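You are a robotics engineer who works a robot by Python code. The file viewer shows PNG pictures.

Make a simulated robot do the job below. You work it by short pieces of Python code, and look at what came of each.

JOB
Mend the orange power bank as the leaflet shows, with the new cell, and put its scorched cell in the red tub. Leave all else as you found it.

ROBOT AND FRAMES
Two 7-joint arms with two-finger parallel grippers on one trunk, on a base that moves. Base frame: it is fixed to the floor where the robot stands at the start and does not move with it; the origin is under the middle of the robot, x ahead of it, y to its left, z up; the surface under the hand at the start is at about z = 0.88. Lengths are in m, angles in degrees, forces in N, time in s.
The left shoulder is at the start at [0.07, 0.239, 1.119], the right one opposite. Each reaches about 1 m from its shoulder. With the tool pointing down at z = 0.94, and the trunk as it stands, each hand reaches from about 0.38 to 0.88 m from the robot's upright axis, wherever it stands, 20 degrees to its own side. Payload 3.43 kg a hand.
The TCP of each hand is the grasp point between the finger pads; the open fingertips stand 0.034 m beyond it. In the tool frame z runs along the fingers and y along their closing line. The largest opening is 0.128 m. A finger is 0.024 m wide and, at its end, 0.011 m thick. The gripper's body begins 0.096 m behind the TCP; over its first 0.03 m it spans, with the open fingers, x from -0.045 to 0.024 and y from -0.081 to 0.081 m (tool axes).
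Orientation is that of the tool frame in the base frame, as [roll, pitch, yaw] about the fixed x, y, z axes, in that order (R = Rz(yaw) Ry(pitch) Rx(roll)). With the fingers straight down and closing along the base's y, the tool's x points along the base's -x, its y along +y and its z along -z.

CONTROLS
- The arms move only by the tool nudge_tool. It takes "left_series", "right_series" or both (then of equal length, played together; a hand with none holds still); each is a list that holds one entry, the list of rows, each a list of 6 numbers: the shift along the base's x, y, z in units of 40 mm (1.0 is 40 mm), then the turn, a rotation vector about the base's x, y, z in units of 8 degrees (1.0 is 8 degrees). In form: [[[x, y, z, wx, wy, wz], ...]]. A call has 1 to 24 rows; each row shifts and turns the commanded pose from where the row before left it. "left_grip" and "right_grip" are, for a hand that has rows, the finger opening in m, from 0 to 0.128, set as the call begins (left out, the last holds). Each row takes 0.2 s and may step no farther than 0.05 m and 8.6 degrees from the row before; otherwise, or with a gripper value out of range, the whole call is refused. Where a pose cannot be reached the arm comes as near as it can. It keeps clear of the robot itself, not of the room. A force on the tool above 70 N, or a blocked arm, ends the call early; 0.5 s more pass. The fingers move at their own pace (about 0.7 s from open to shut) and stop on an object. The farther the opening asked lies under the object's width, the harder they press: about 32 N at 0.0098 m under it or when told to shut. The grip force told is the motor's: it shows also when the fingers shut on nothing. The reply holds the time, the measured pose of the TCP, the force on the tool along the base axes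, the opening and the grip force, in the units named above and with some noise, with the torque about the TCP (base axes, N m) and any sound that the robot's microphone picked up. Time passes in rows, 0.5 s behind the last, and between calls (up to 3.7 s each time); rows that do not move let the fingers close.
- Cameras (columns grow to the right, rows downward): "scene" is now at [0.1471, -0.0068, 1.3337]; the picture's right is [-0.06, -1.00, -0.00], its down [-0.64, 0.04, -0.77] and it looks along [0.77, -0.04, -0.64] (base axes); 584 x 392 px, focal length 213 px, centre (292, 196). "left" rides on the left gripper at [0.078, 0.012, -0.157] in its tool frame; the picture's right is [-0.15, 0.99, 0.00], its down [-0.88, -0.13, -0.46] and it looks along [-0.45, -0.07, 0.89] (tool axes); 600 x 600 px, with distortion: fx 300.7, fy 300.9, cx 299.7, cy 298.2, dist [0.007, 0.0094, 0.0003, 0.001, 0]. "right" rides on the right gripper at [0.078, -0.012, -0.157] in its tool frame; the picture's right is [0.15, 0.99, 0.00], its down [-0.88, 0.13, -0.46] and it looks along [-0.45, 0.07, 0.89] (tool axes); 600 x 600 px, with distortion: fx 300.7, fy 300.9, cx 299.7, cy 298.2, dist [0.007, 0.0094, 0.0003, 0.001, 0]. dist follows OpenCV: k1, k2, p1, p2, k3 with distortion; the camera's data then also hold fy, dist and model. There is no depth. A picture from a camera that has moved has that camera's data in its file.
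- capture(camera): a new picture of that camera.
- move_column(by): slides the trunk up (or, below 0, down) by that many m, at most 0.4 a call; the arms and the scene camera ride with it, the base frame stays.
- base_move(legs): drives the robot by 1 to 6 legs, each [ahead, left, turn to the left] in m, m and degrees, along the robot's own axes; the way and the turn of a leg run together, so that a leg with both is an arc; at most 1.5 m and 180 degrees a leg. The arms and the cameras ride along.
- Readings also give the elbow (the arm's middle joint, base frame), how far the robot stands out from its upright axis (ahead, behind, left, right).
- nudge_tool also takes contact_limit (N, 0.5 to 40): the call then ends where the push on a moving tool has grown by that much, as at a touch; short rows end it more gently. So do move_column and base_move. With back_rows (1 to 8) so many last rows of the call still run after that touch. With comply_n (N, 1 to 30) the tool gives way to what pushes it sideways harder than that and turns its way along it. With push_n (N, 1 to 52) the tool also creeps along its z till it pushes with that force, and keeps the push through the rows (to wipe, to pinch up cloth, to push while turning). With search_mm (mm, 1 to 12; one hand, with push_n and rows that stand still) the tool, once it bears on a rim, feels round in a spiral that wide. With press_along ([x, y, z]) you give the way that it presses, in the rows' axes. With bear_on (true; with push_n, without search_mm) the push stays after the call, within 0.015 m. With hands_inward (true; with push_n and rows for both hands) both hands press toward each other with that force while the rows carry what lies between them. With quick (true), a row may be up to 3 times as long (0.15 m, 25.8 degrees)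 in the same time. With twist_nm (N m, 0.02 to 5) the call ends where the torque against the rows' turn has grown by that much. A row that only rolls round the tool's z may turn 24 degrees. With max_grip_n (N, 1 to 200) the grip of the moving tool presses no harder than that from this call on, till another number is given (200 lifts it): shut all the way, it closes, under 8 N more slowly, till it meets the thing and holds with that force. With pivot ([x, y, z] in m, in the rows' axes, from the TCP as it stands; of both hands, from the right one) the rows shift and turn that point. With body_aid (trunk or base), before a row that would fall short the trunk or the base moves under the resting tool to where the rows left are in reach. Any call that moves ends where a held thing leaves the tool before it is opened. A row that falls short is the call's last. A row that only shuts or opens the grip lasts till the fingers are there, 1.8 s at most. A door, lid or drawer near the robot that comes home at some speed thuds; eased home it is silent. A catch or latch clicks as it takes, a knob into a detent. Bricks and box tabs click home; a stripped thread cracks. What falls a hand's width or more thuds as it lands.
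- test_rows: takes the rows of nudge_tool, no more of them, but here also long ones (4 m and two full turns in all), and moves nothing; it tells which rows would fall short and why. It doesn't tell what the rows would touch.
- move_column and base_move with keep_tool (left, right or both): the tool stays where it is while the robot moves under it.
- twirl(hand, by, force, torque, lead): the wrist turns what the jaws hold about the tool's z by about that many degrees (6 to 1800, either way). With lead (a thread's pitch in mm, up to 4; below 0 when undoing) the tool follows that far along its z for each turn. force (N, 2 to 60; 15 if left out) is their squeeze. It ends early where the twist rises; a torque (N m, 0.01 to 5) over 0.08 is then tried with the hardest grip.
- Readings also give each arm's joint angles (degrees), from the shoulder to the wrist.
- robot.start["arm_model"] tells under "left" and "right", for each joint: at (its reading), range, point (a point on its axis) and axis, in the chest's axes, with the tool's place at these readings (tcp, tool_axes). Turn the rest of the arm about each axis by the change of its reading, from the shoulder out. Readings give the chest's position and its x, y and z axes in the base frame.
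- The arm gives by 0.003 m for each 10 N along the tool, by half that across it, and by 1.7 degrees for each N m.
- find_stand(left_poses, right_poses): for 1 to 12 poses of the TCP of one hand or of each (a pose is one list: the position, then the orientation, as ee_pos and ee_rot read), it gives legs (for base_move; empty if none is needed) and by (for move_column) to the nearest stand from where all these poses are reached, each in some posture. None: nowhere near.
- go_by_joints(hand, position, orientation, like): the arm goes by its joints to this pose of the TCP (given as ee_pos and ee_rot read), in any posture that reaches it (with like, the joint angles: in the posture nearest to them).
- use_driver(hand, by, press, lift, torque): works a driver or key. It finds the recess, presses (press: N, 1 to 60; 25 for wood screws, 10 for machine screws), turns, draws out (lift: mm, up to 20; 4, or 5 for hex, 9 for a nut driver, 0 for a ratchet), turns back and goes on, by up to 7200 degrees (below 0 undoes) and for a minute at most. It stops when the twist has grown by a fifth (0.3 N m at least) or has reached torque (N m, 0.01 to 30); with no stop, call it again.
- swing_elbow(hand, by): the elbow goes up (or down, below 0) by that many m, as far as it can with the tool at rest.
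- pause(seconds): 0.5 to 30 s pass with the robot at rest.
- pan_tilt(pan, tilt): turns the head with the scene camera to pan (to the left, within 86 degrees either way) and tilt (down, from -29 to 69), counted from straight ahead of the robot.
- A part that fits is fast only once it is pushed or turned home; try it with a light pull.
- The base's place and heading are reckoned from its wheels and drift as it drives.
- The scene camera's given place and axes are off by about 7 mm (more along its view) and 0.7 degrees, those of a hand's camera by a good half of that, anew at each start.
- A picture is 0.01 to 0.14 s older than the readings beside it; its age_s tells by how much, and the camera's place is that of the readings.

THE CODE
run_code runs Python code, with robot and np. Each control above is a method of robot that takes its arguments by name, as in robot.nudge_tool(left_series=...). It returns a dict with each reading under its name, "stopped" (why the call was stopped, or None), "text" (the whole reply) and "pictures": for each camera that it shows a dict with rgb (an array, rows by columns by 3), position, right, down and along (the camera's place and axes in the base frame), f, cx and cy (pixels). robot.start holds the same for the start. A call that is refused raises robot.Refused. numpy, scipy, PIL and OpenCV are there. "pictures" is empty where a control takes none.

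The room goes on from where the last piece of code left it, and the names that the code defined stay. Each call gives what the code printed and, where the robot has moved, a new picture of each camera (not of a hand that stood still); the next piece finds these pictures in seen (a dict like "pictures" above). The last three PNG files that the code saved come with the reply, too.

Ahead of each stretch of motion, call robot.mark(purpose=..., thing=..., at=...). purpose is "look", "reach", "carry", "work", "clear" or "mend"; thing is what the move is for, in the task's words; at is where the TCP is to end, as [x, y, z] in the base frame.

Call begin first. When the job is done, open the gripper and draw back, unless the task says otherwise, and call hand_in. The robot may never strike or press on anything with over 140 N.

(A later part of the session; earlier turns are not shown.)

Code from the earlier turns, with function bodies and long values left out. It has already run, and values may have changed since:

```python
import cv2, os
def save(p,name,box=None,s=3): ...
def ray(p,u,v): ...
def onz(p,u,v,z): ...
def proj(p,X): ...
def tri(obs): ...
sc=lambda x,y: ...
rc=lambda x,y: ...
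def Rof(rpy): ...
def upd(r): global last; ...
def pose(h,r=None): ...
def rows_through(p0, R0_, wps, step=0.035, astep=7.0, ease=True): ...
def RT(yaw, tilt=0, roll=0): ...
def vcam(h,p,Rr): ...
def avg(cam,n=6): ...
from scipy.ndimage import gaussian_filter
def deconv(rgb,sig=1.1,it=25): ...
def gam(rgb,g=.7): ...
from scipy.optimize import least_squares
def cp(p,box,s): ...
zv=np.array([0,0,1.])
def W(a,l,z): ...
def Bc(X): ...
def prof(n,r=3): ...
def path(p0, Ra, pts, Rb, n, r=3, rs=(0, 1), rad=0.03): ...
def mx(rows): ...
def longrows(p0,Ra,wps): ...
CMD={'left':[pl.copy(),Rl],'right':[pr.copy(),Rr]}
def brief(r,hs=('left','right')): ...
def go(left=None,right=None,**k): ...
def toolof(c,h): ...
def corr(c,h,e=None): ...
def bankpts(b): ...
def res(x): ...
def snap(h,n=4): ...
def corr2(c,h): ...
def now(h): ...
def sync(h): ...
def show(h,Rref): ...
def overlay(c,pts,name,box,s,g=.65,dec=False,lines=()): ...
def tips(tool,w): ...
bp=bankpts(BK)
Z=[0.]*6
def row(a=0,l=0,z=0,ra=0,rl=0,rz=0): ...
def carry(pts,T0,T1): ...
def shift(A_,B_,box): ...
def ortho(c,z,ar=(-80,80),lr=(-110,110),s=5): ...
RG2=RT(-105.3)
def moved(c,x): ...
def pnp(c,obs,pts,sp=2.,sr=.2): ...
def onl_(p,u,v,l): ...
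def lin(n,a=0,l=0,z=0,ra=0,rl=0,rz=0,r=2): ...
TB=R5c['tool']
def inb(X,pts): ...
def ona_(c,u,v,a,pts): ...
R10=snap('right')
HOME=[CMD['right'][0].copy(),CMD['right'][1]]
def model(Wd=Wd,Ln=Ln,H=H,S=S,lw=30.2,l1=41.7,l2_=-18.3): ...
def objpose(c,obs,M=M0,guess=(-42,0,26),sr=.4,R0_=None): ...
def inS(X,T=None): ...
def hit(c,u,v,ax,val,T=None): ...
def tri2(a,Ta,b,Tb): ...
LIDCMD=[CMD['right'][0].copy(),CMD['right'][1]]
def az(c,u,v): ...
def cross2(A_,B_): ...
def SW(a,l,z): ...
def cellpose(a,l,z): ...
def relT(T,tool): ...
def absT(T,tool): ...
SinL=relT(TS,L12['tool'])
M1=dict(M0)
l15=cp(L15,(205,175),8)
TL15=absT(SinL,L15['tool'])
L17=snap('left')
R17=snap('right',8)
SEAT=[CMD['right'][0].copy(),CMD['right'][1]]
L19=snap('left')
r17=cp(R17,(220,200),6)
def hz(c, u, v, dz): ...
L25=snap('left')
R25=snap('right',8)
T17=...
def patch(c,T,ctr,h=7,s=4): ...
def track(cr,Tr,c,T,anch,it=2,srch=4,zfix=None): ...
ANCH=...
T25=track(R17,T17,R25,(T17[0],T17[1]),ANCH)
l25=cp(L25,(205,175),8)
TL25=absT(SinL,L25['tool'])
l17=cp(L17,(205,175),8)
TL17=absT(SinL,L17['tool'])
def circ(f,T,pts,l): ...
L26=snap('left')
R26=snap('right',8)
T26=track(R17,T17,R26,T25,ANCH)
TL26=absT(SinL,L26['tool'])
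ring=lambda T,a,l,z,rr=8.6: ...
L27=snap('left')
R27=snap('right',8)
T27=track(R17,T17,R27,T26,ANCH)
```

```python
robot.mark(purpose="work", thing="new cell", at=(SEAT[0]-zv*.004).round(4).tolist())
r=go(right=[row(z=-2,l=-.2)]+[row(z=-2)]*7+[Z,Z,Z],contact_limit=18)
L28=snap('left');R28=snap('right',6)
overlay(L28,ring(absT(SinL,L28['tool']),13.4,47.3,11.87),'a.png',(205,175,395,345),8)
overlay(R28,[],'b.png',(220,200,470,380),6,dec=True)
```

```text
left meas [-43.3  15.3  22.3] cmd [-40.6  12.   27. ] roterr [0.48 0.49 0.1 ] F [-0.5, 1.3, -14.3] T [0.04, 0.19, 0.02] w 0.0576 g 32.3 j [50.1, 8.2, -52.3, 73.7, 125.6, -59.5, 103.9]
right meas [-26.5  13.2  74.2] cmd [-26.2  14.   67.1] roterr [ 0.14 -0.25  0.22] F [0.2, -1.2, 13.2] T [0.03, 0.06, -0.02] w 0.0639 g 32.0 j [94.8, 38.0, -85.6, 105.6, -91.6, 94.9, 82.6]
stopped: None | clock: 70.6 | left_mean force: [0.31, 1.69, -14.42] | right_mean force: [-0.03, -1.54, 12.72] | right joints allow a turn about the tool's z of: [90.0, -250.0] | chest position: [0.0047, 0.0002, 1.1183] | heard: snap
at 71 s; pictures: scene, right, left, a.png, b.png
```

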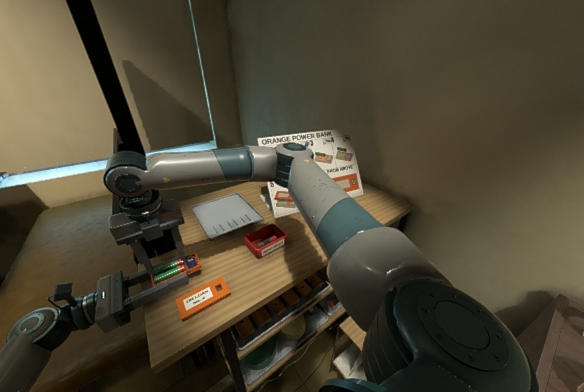

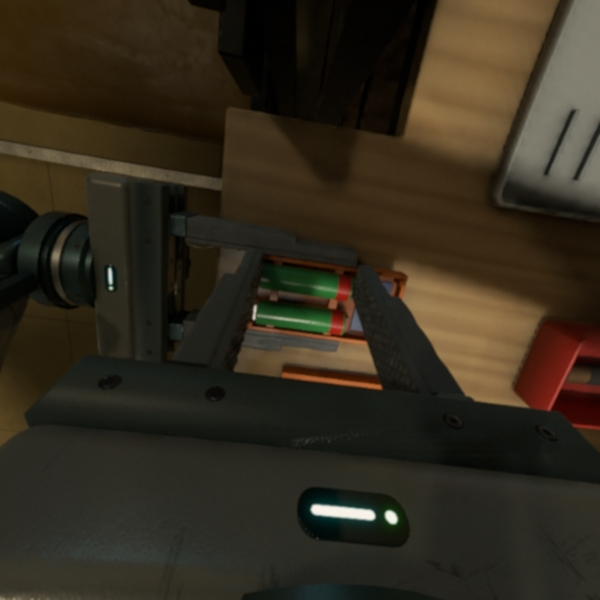

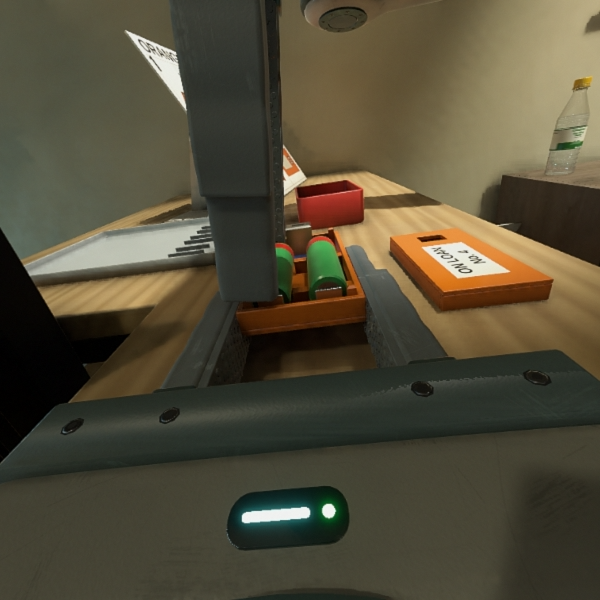

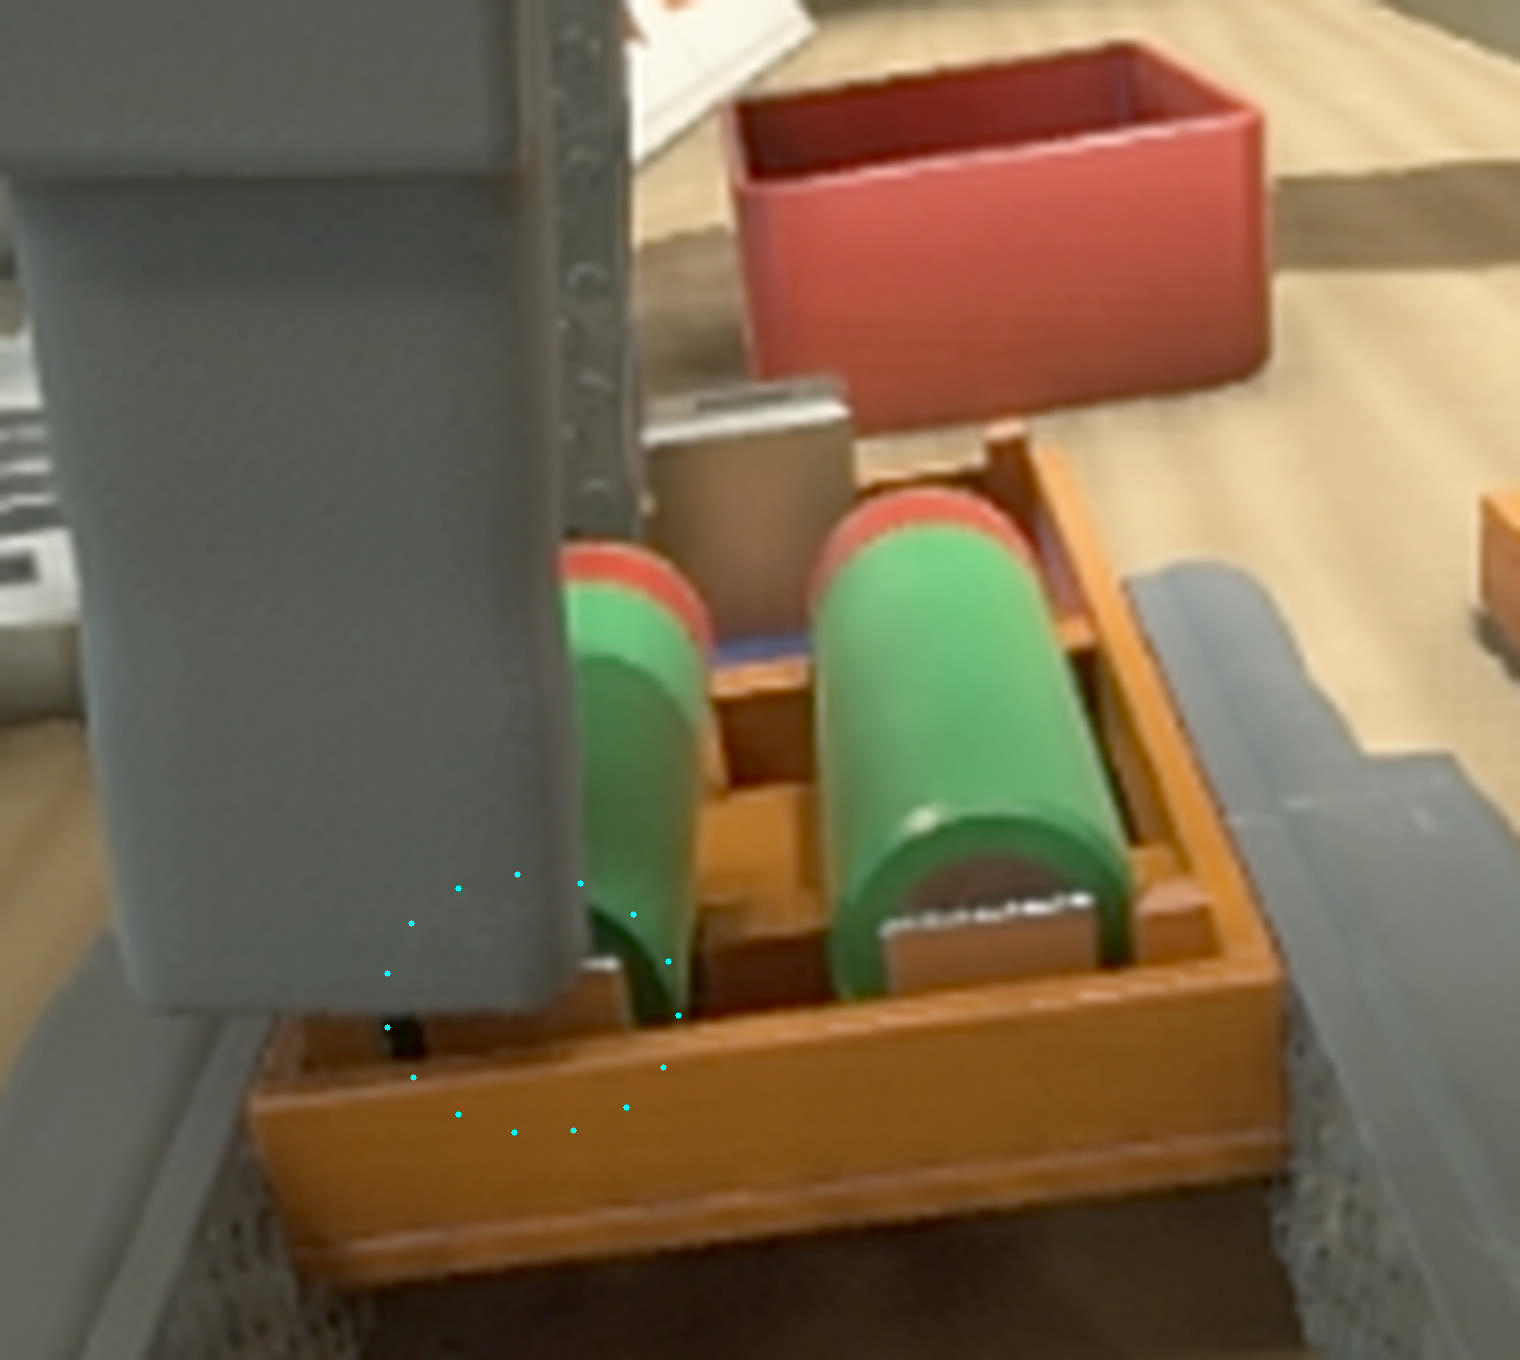

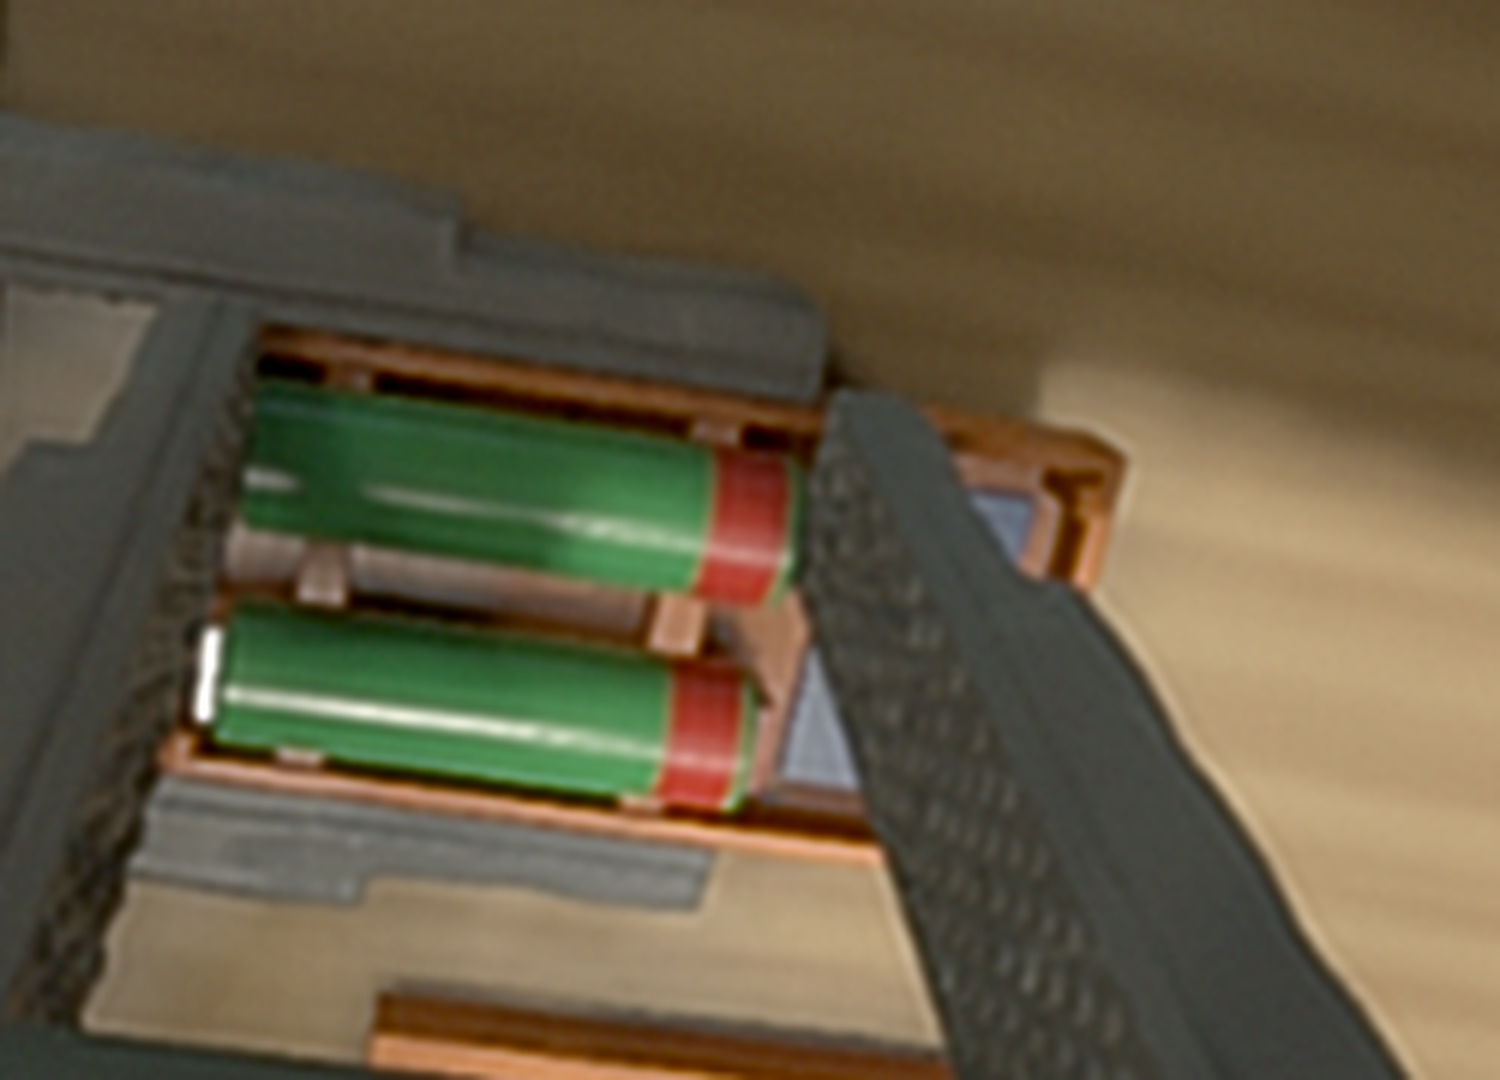

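```python
r=go(right=[row(z=3.5),row(z=3.5,l=-.3),row(z=2.8),row(z=1.7),Z,Z,Z,Z])
L29=snap('left')
overlay(L29,ring(absT(SinL,L29['tool']),13.4,47.3,11.87),'a.png',(205,175,395,345),7)
```

```text
left meas [-43.   14.3  27.9] cmd [-40.6  12.   27. ] roterr [0.25 0.05 0.1 ] F [-2.3, -0.9, 3.2] T [0.0, -0.08, 0.01] w 0.0576 g 32.6 j [50.3, 8.1, -52.2, 74.0, 125.5, -59.4, 103.9]
right meas [-27.   12.   77.9] cmd [-26.2  13.7  78.6] roterr [ 0.16 -0.15  0.22] F [0.2, 1.1, -4.4] T [0.04, -0.01, -0.02] w 0.0639 g 31.7 j [95.2, 38.1, -85.4, 105.6, -91.2, 95.2, 82.5]
stopped: None | clock: 72.3 | left_mean force: [-1.64, -0.69, 1.87] | right_mean force: [1.57, 0.53, -3.27] | right joints allow a turn about the tool's z of: [90.0, -250.0] | chest position: [0.0047, 0.0002, 1.1183]
at 72 s; pictures: scene, right, left, a.png
```

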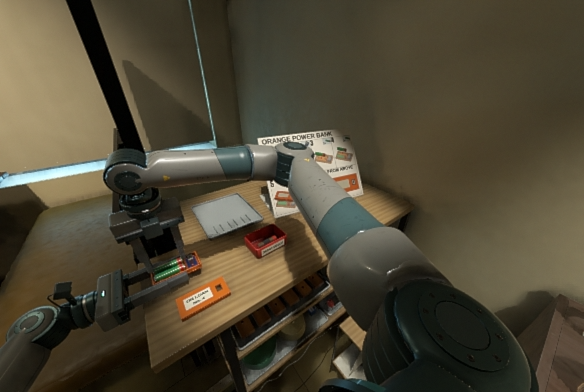

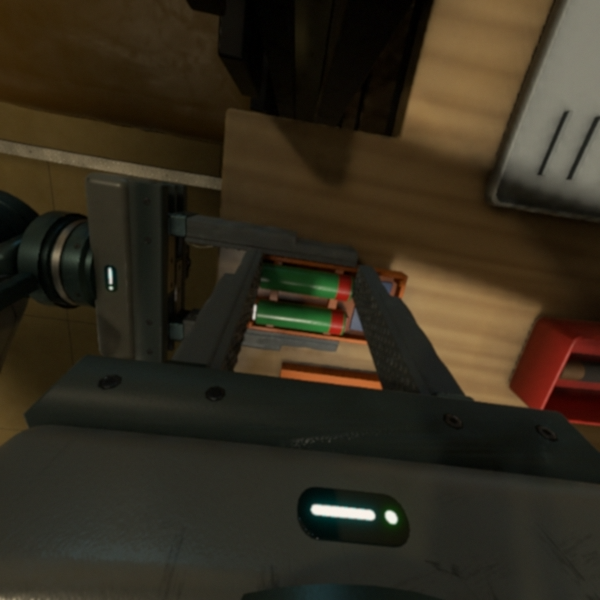

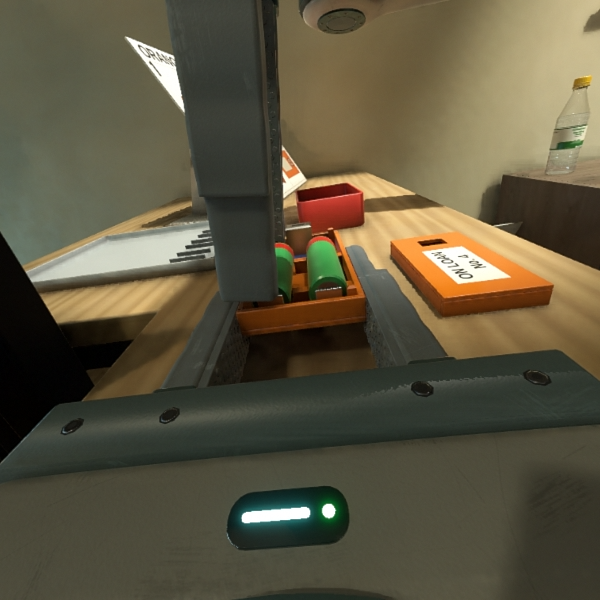

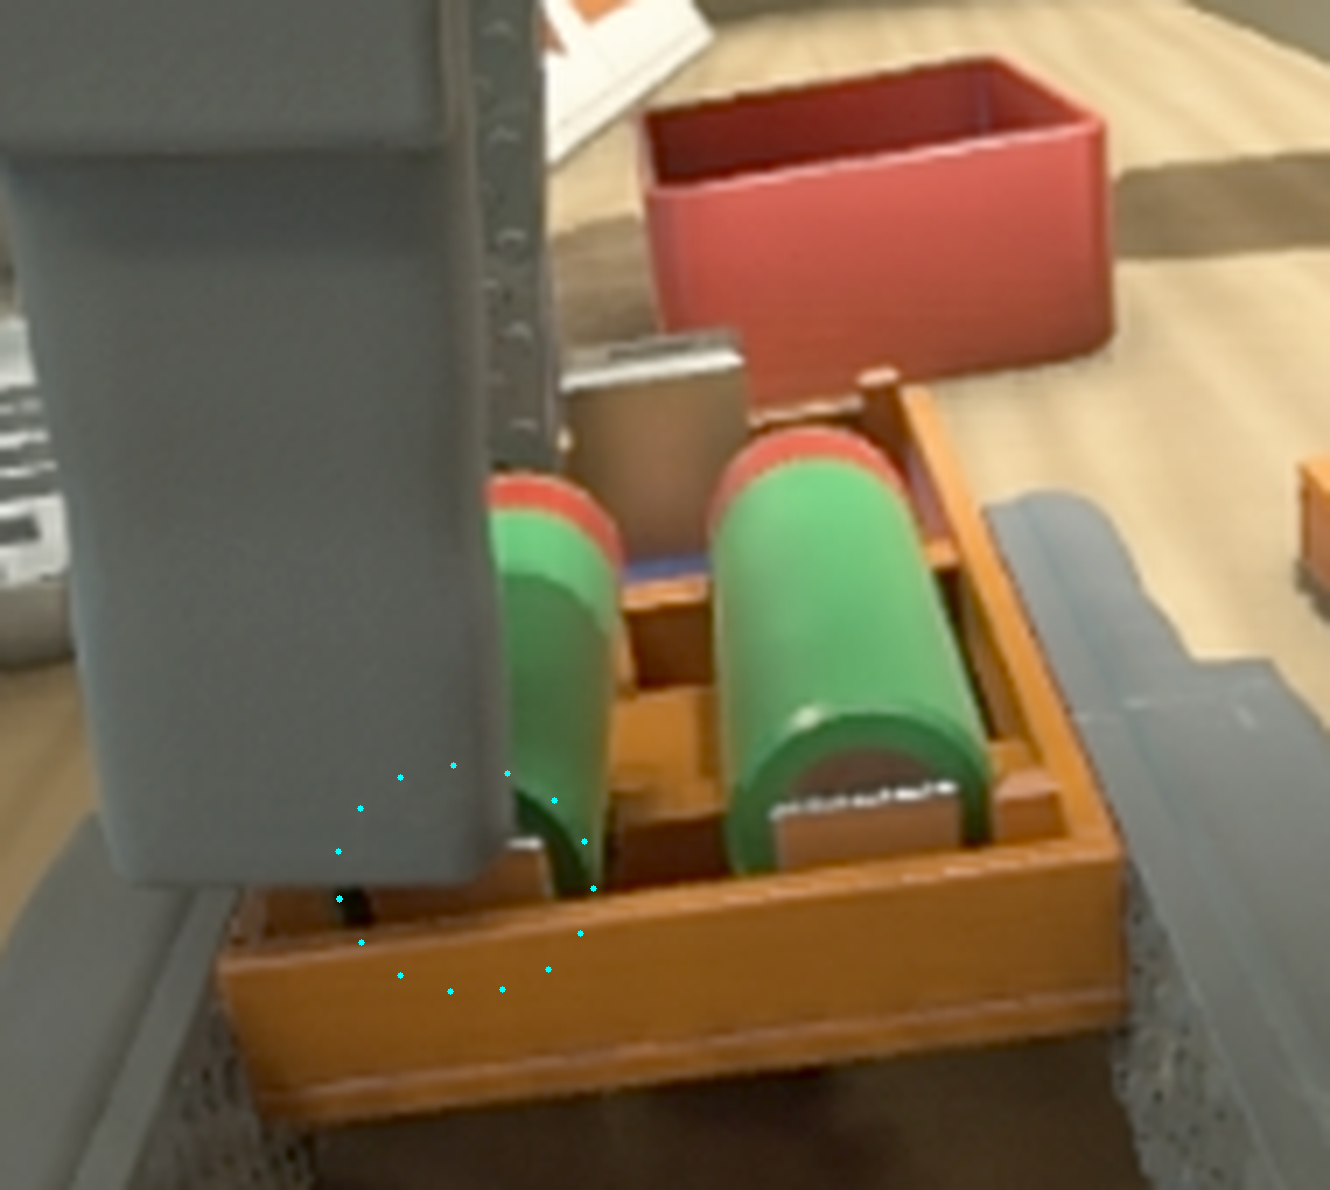

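```python
p,Rq=CMD['right']
robot.mark(purpose="clear", thing="new cell", at=(p+zv*.025).round(4).tolist())
r=go(right=[Z],right_grip=0.070)
robot.mark(purpose="reach", thing="orange power bank's lid", at=LIDCMD[0].round(4).tolist())
tg=LIDCMD[0]+zv*.0005
rr=path(p,Rq,[p+zv*.028,tg+zv*.066,tg],LIDCMD[1],19,r=2,rs=(.1,.8),rad=.02);print(mx(rr))
r=go(right=rr);show('right',RG2)
L30=snap('left');R30=snap('right',6)
AL=[(-15,41.7,25.4),(15,41.7,25.4),(-15,-18.3,25.4),(15,-18.3,25.4),(6,25,25.4),(6,0,25.4),(-7,12,25.4),(-28.9,-55.3,25.3),(28.9,-55.3,25.3)]
r5=cp(R10,(200,140),5)
TL10=objpose(R10,dict(NL=r5(380,224),FL=r5(873,304),NR=r5(287,1018),FR=r5(675,1071),lNL=r5(479,364),lFL=r5(731,405),lNR=r5(411,809),lFR=r5(633,842)))
LinR=relT(TL10,R10['tool'])
T30=track(R10,TL10,R30,absT(LinR,R30['tool']),AL)
print('tool ref',inS(R10['tool'][0],TL10),'now',inS(R30['tool'][0],T30),((T30[1].inv()*R30['tool'][1])*(TL10[1].inv()*R10['tool'][1]).inv()).as_rotvec(degrees=True).round(2))
overlay(L30,[],'a.png',(205,175,395,345),7)
overlay(R30,list(carry(bp,TB,R30['tool']).values()),'b.png',(220,110,600,390),4,dec=True)
```

```text
left meas [-43.7  12.5  26.4] cmd [-40.6  12.   27. ] roterr [ 0.4   0.09 -0.  ] F [-1.0, -0.6, -0.9] T [-0.03, -0.03, 0.0] w 0.0576 g 32.4 j [50.2, 8.2, -52.2, 73.8, 125.5, -59.4, 103.9]
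right meas [-26.5  11.9  79.6] cmd [-26.2  13.7  78.6] roterr [0.31 0.02 0.24] F [-0.7, 0.2, 0.1] T [0.0, -0.01, -0.01] w 0.07 g 0.0 j [95.2, 38.0, -85.3, 105.5, -91.1, 95.3, 82.5]
stopped: None | clock: 73.1 | left_mean force: [-0.43, -0.37, -0.05] | right_mean force: [0.47, 0.53, -1.37] | right joints allow a turn about the tool's z of: [90.0, -250.0] | chest position: [0.0047, 0.0002, 1.1183]
(np.float64(0.0125), np.float64(7.6))
left meas [-43.7  12.4  26.6] cmd [-40.6  12.   27. ] roterr [0.39 0.19 0.1 ] F [0.4, -0.6, -0.8] T [0.01, 0.0, -0.01] w 0.0574 g 31.9 j [50.0, 8.0, -52.2, 73.4, 125.6, -59.7, 103.3]
right meas [-150.4  -35.    38.4] cmd [-150.   -35.    37.8] roterr [0.32 0.43 0.1 ] F [0.7, 1.0, -0.2] T [0.0, -0.04, 0.0] w 0.07 g 0.0 j [89.1, 46.2, -82.9, 126.3, -86.6, 95.3, 5.5]
stopped: None | clock: 77.2 | right joints allow a turn about the tool's z of: [160.0, -170.0] | chest position: [0.0058, -0.001, 1.1232]
right now [-150.2  -36.4   37.8] rot(a,l,z) [0.18 0.37 0.04]
obj [-41.65  -3.08  25.77  -0.31  -0.11  -0.27] rms 0.24
obj [-150.05  -37.45  -13.17    0.02    0.01   -0.24] rms 0.16
(-15, 41.7, 25.4) [0. 0.] 0.86 | (15, 41.7, 25.4) [ 0.   -0.25] 0.94 | (-15, -18.3, 25.4) [0.25 0.  ] 0.91 | (15, -18.3, 25.4) [-0.25  0.  ] 0.84 | (6, 25, 25.4) [0. 0.] 0.99 | (6, 0, 25.4) [0. 0.] 0.99 | (-7, 12, 25.4) [0. 0.] 0.98 | (-28.9, -55.3, 25.3) [-0.25  0.  ] 0.77 | (28.9, -55.3, 25.3) [ 0.   -0.75] 0.49 | obj [-150.06  -37.64  -13.5    -0.05    0.03   -0.31] rms 0.16
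tool ref [-0.1  1.3 50.1] now [-0.2  1.2 51.3] [-0.14 -0.18 -0.1 ]
at 77 s; pictures: scene, right, left, a.png, b.png
```

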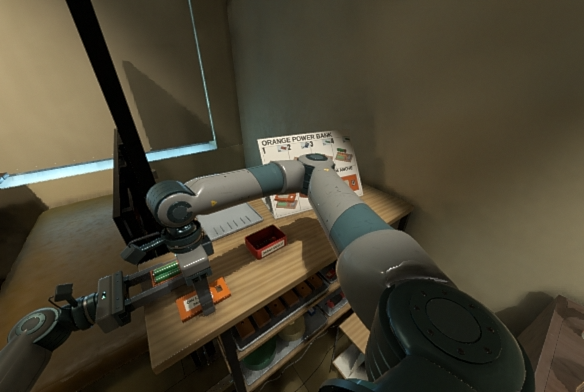

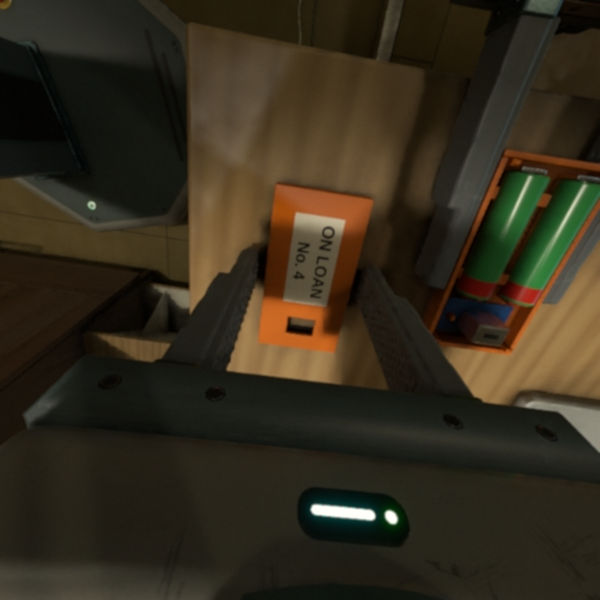

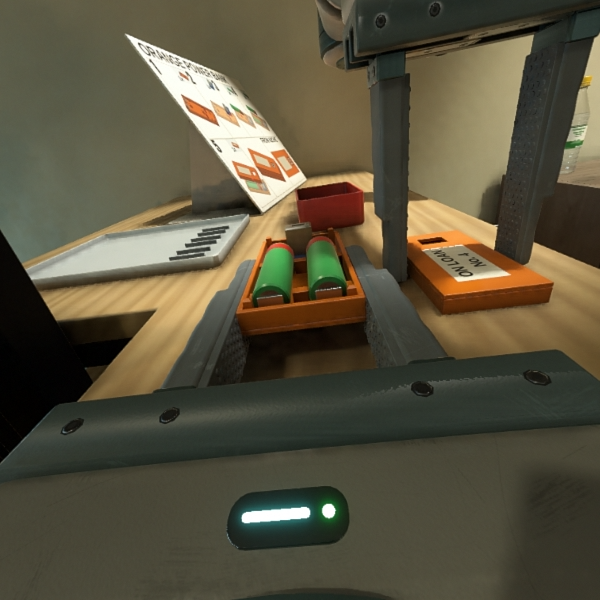

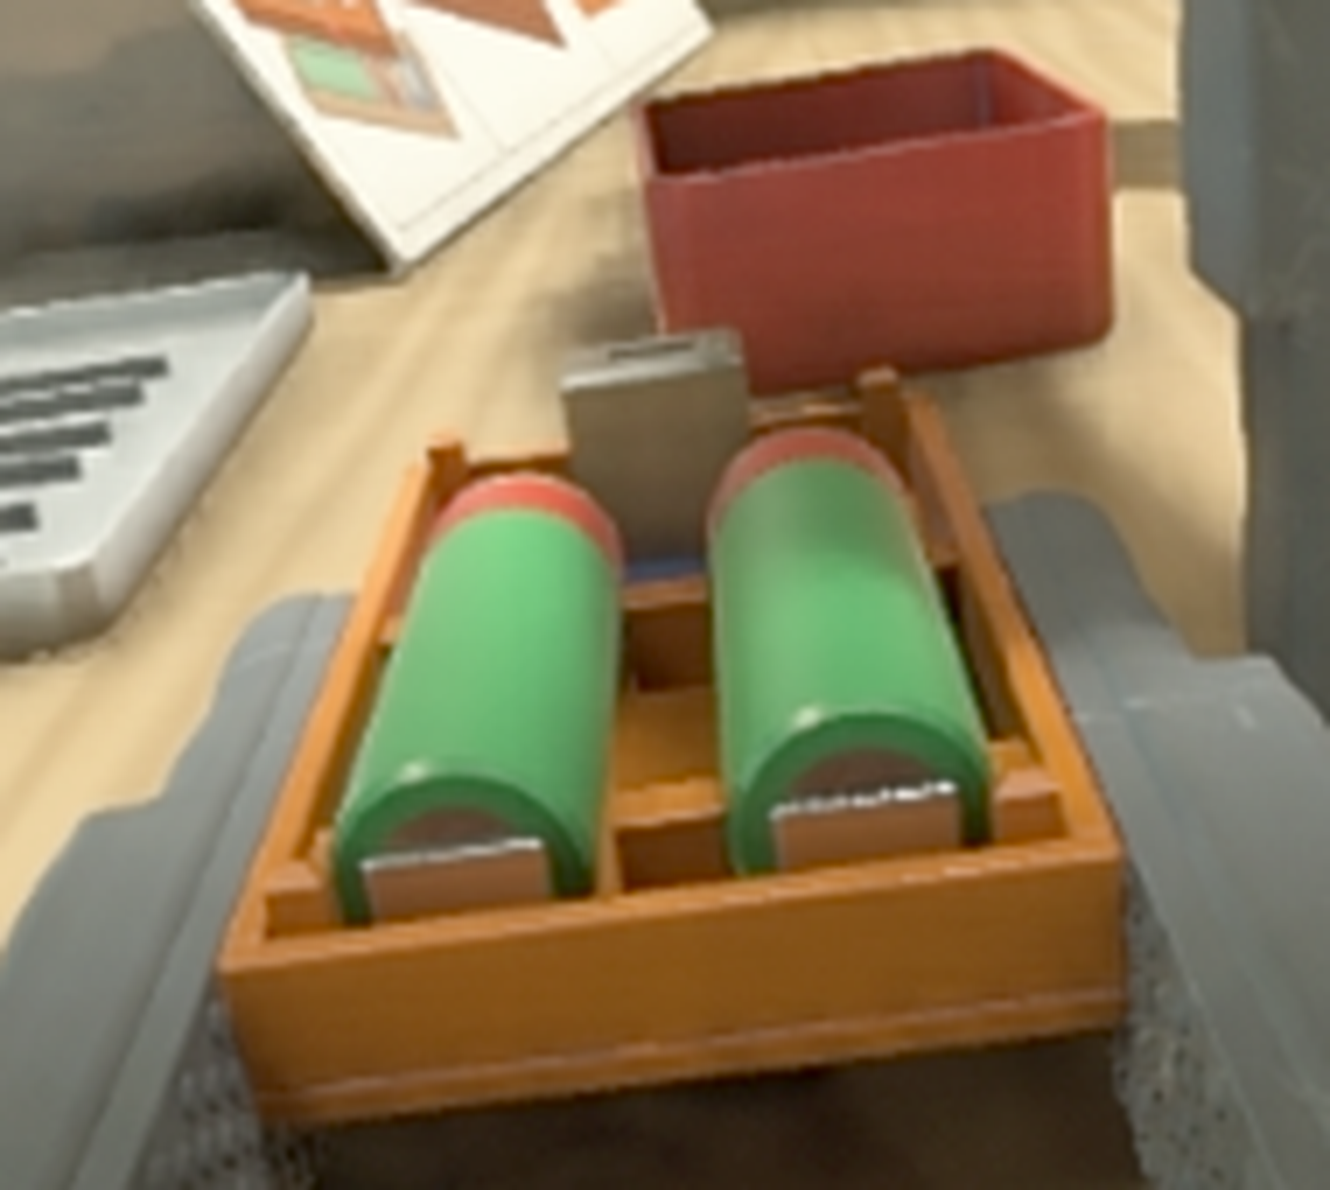

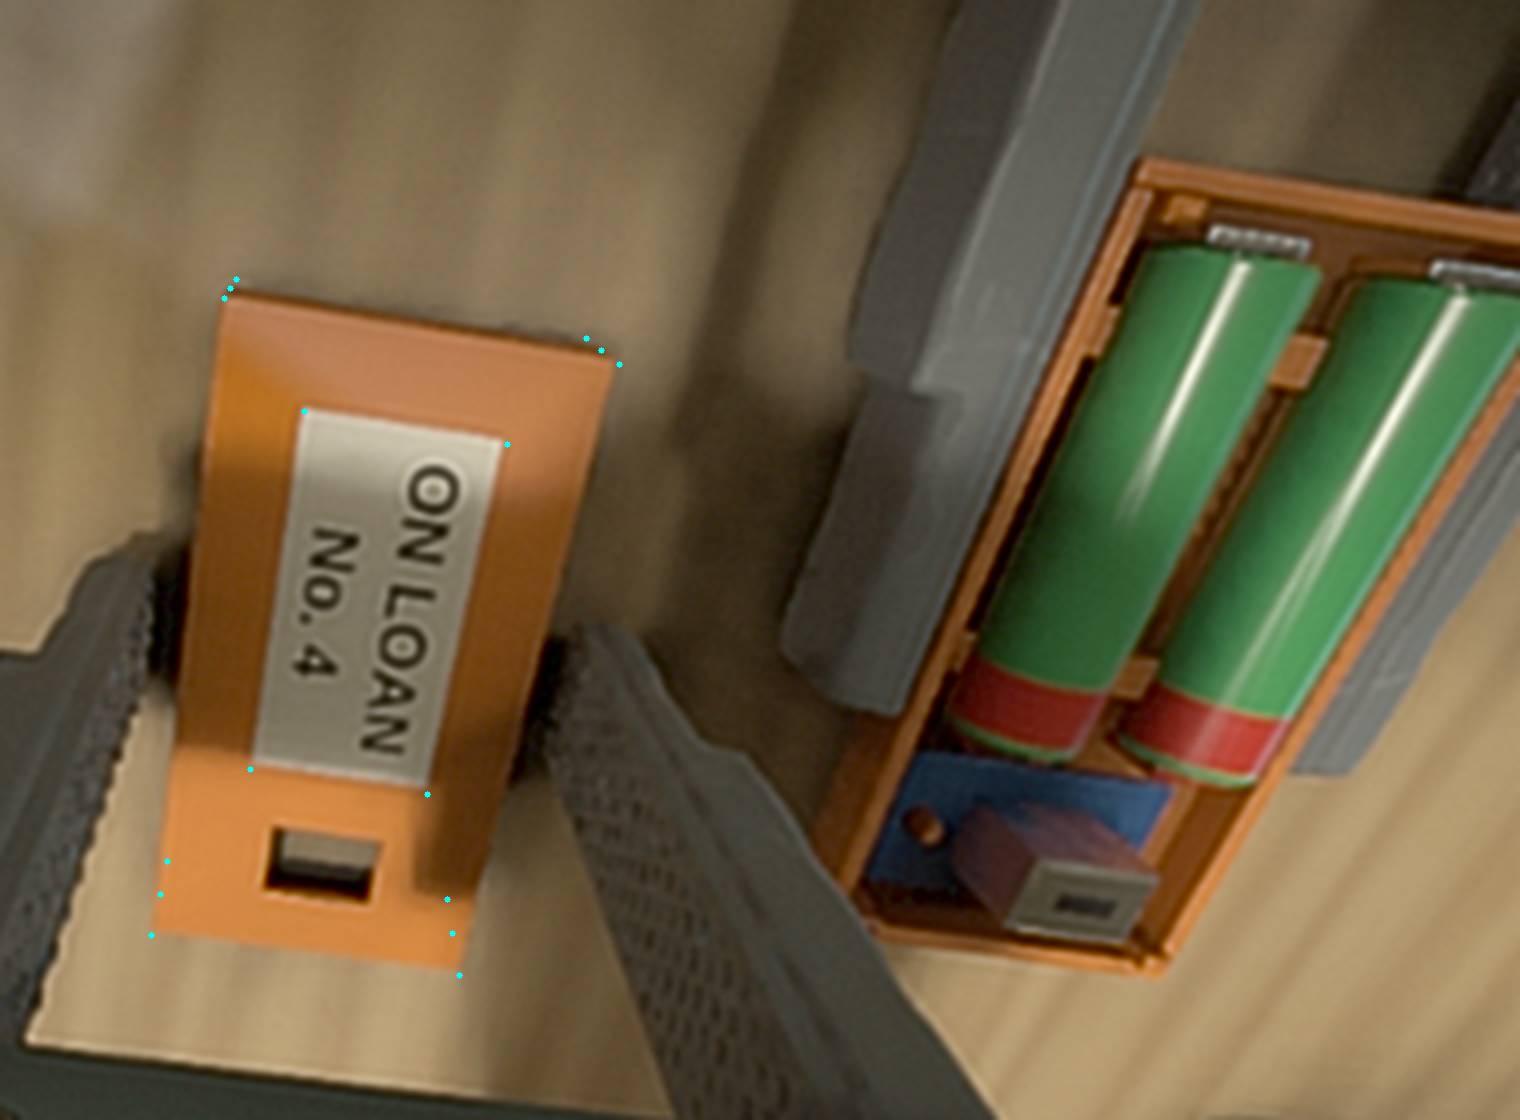

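```python
r=go(right=[row(z=-1.2)],contact_limit=3)
r=go(right=[Z,Z,Z],right_grip=0.047)
assert 0.055<r['right_gripper_width']<0.06 and r['right_gripper_force']>25
HM=W(-.0428,-.001,.075)
robot.mark(purpose="carry", thing="orange power bank's lid", at=HM.round(4).tolist())
p,Rq=CMD['right']
rr=path(p,Rq,[W(-.150,-.035,.102),HM+zv*.027,HM+zv*.015],HOME[1],14,r=3,rad=.018);print(mx(rr))
r=go(right=rr);show('right',RG2)
L31=snap('left');R31=snap('right',8)
overlay(L31,[],'a.png',(180,150,440,400),6)
overlay(R31,list(carry(bp,TB,R31['tool']).values()),'b.png',(200,20,500,390),4,dec=True)
```

```text
left meas [-43.8  12.4  26.6] cmd [-40.6  12.   27. ] roterr [0.39 0.19 0.1 ] F [-0.5, -0.4, -1.9] T [-0.01, -0.02, -0.02] w 0.0574 g 32.1 j [50.0, 8.0, -52.2, 73.4, 125.6, -59.7, 103.3]
right meas [-152.6  -35.6   37.7] cmd [-150.   -35.    36.6] roterr [0.32 0.43 0.1 ] F [0.4, 0.0, -0.2] T [0.02, 0.0, -0.03] w 0.07 g 0.0 j [88.9, 46.2, -83.0, 126.3, -86.8, 95.3, 5.4]
stopped: None | clock: 77.8 | right joints allow a turn about the tool's z of: [160.0, -170.0] | chest position: [0.0058, -0.0011, 1.1232]
left meas [-43.8  12.4  26.7] cmd [-40.6  12.   27. ] roterr [ 0.39  0.09 -0.  ] F [-0.1, 0.5, -2.5] T [0.03, 0.02, -0.05] w 0.0574 g 32.1 j [50.0, 8.0, -52.2, 73.4, 125.6, -59.7, 103.3]
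right meas [-152.8  -35.8   37.5] cmd [-150.   -35.    36.6] roterr [0.32 0.43 0.1 ] F [-0.6, -0.9, 1.0] T [0.01, -0.03, -0.04] w 0.0571 g 32.0 j [88.9, 46.3, -83.0, 126.3, -86.7, 95.2, 5.4]
stopped: None | clock: 78.7 | left_mean force: [-0.1, -0.17, -1.13] | right_mean force: [-0.02, -0.24, 0.23] | right joints allow a turn about the tool's z of: [160.0, -170.0] | chest position: [0.0058, -0.0011, 1.1232]
(np.float64(0.0163), np.float64(0.0))
left meas [-43.8  12.3  26.7] cmd [-40.6  12.   27. ] roterr [0.39 0.09 0.2 ] F [-0.5, -0.6, -1.7] T [0.03, 0.01, -0.01] w 0.0574 g 32.4 j [50.0, 8.1, -52.2, 73.6, 125.6, -59.6, 103.5]
right meas [-41.7  -2.6  91.7] cmd [-42.8  -1.   90. ] roterr [0.35 0.53 0.1 ] F [0.2, 0.9, 0.1] T [-0.03, -0.01, -0.01] w 0.0571 g 32.5 j [93.3, 39.1, -81.3, 103.3, -84.7, 99.7, -9.9]
stopped: None | clock: 81.9 | right joints allow a turn about the tool's z of: [180.0, -160.0] | chest position: [0.0047, -0.001, 1.122]
right now [-42.2  -3.9  91.7] rot(a,l,z) [0.21 0.55 0.06]
at 82 s; pictures: scene, right, a.png, b.png
```

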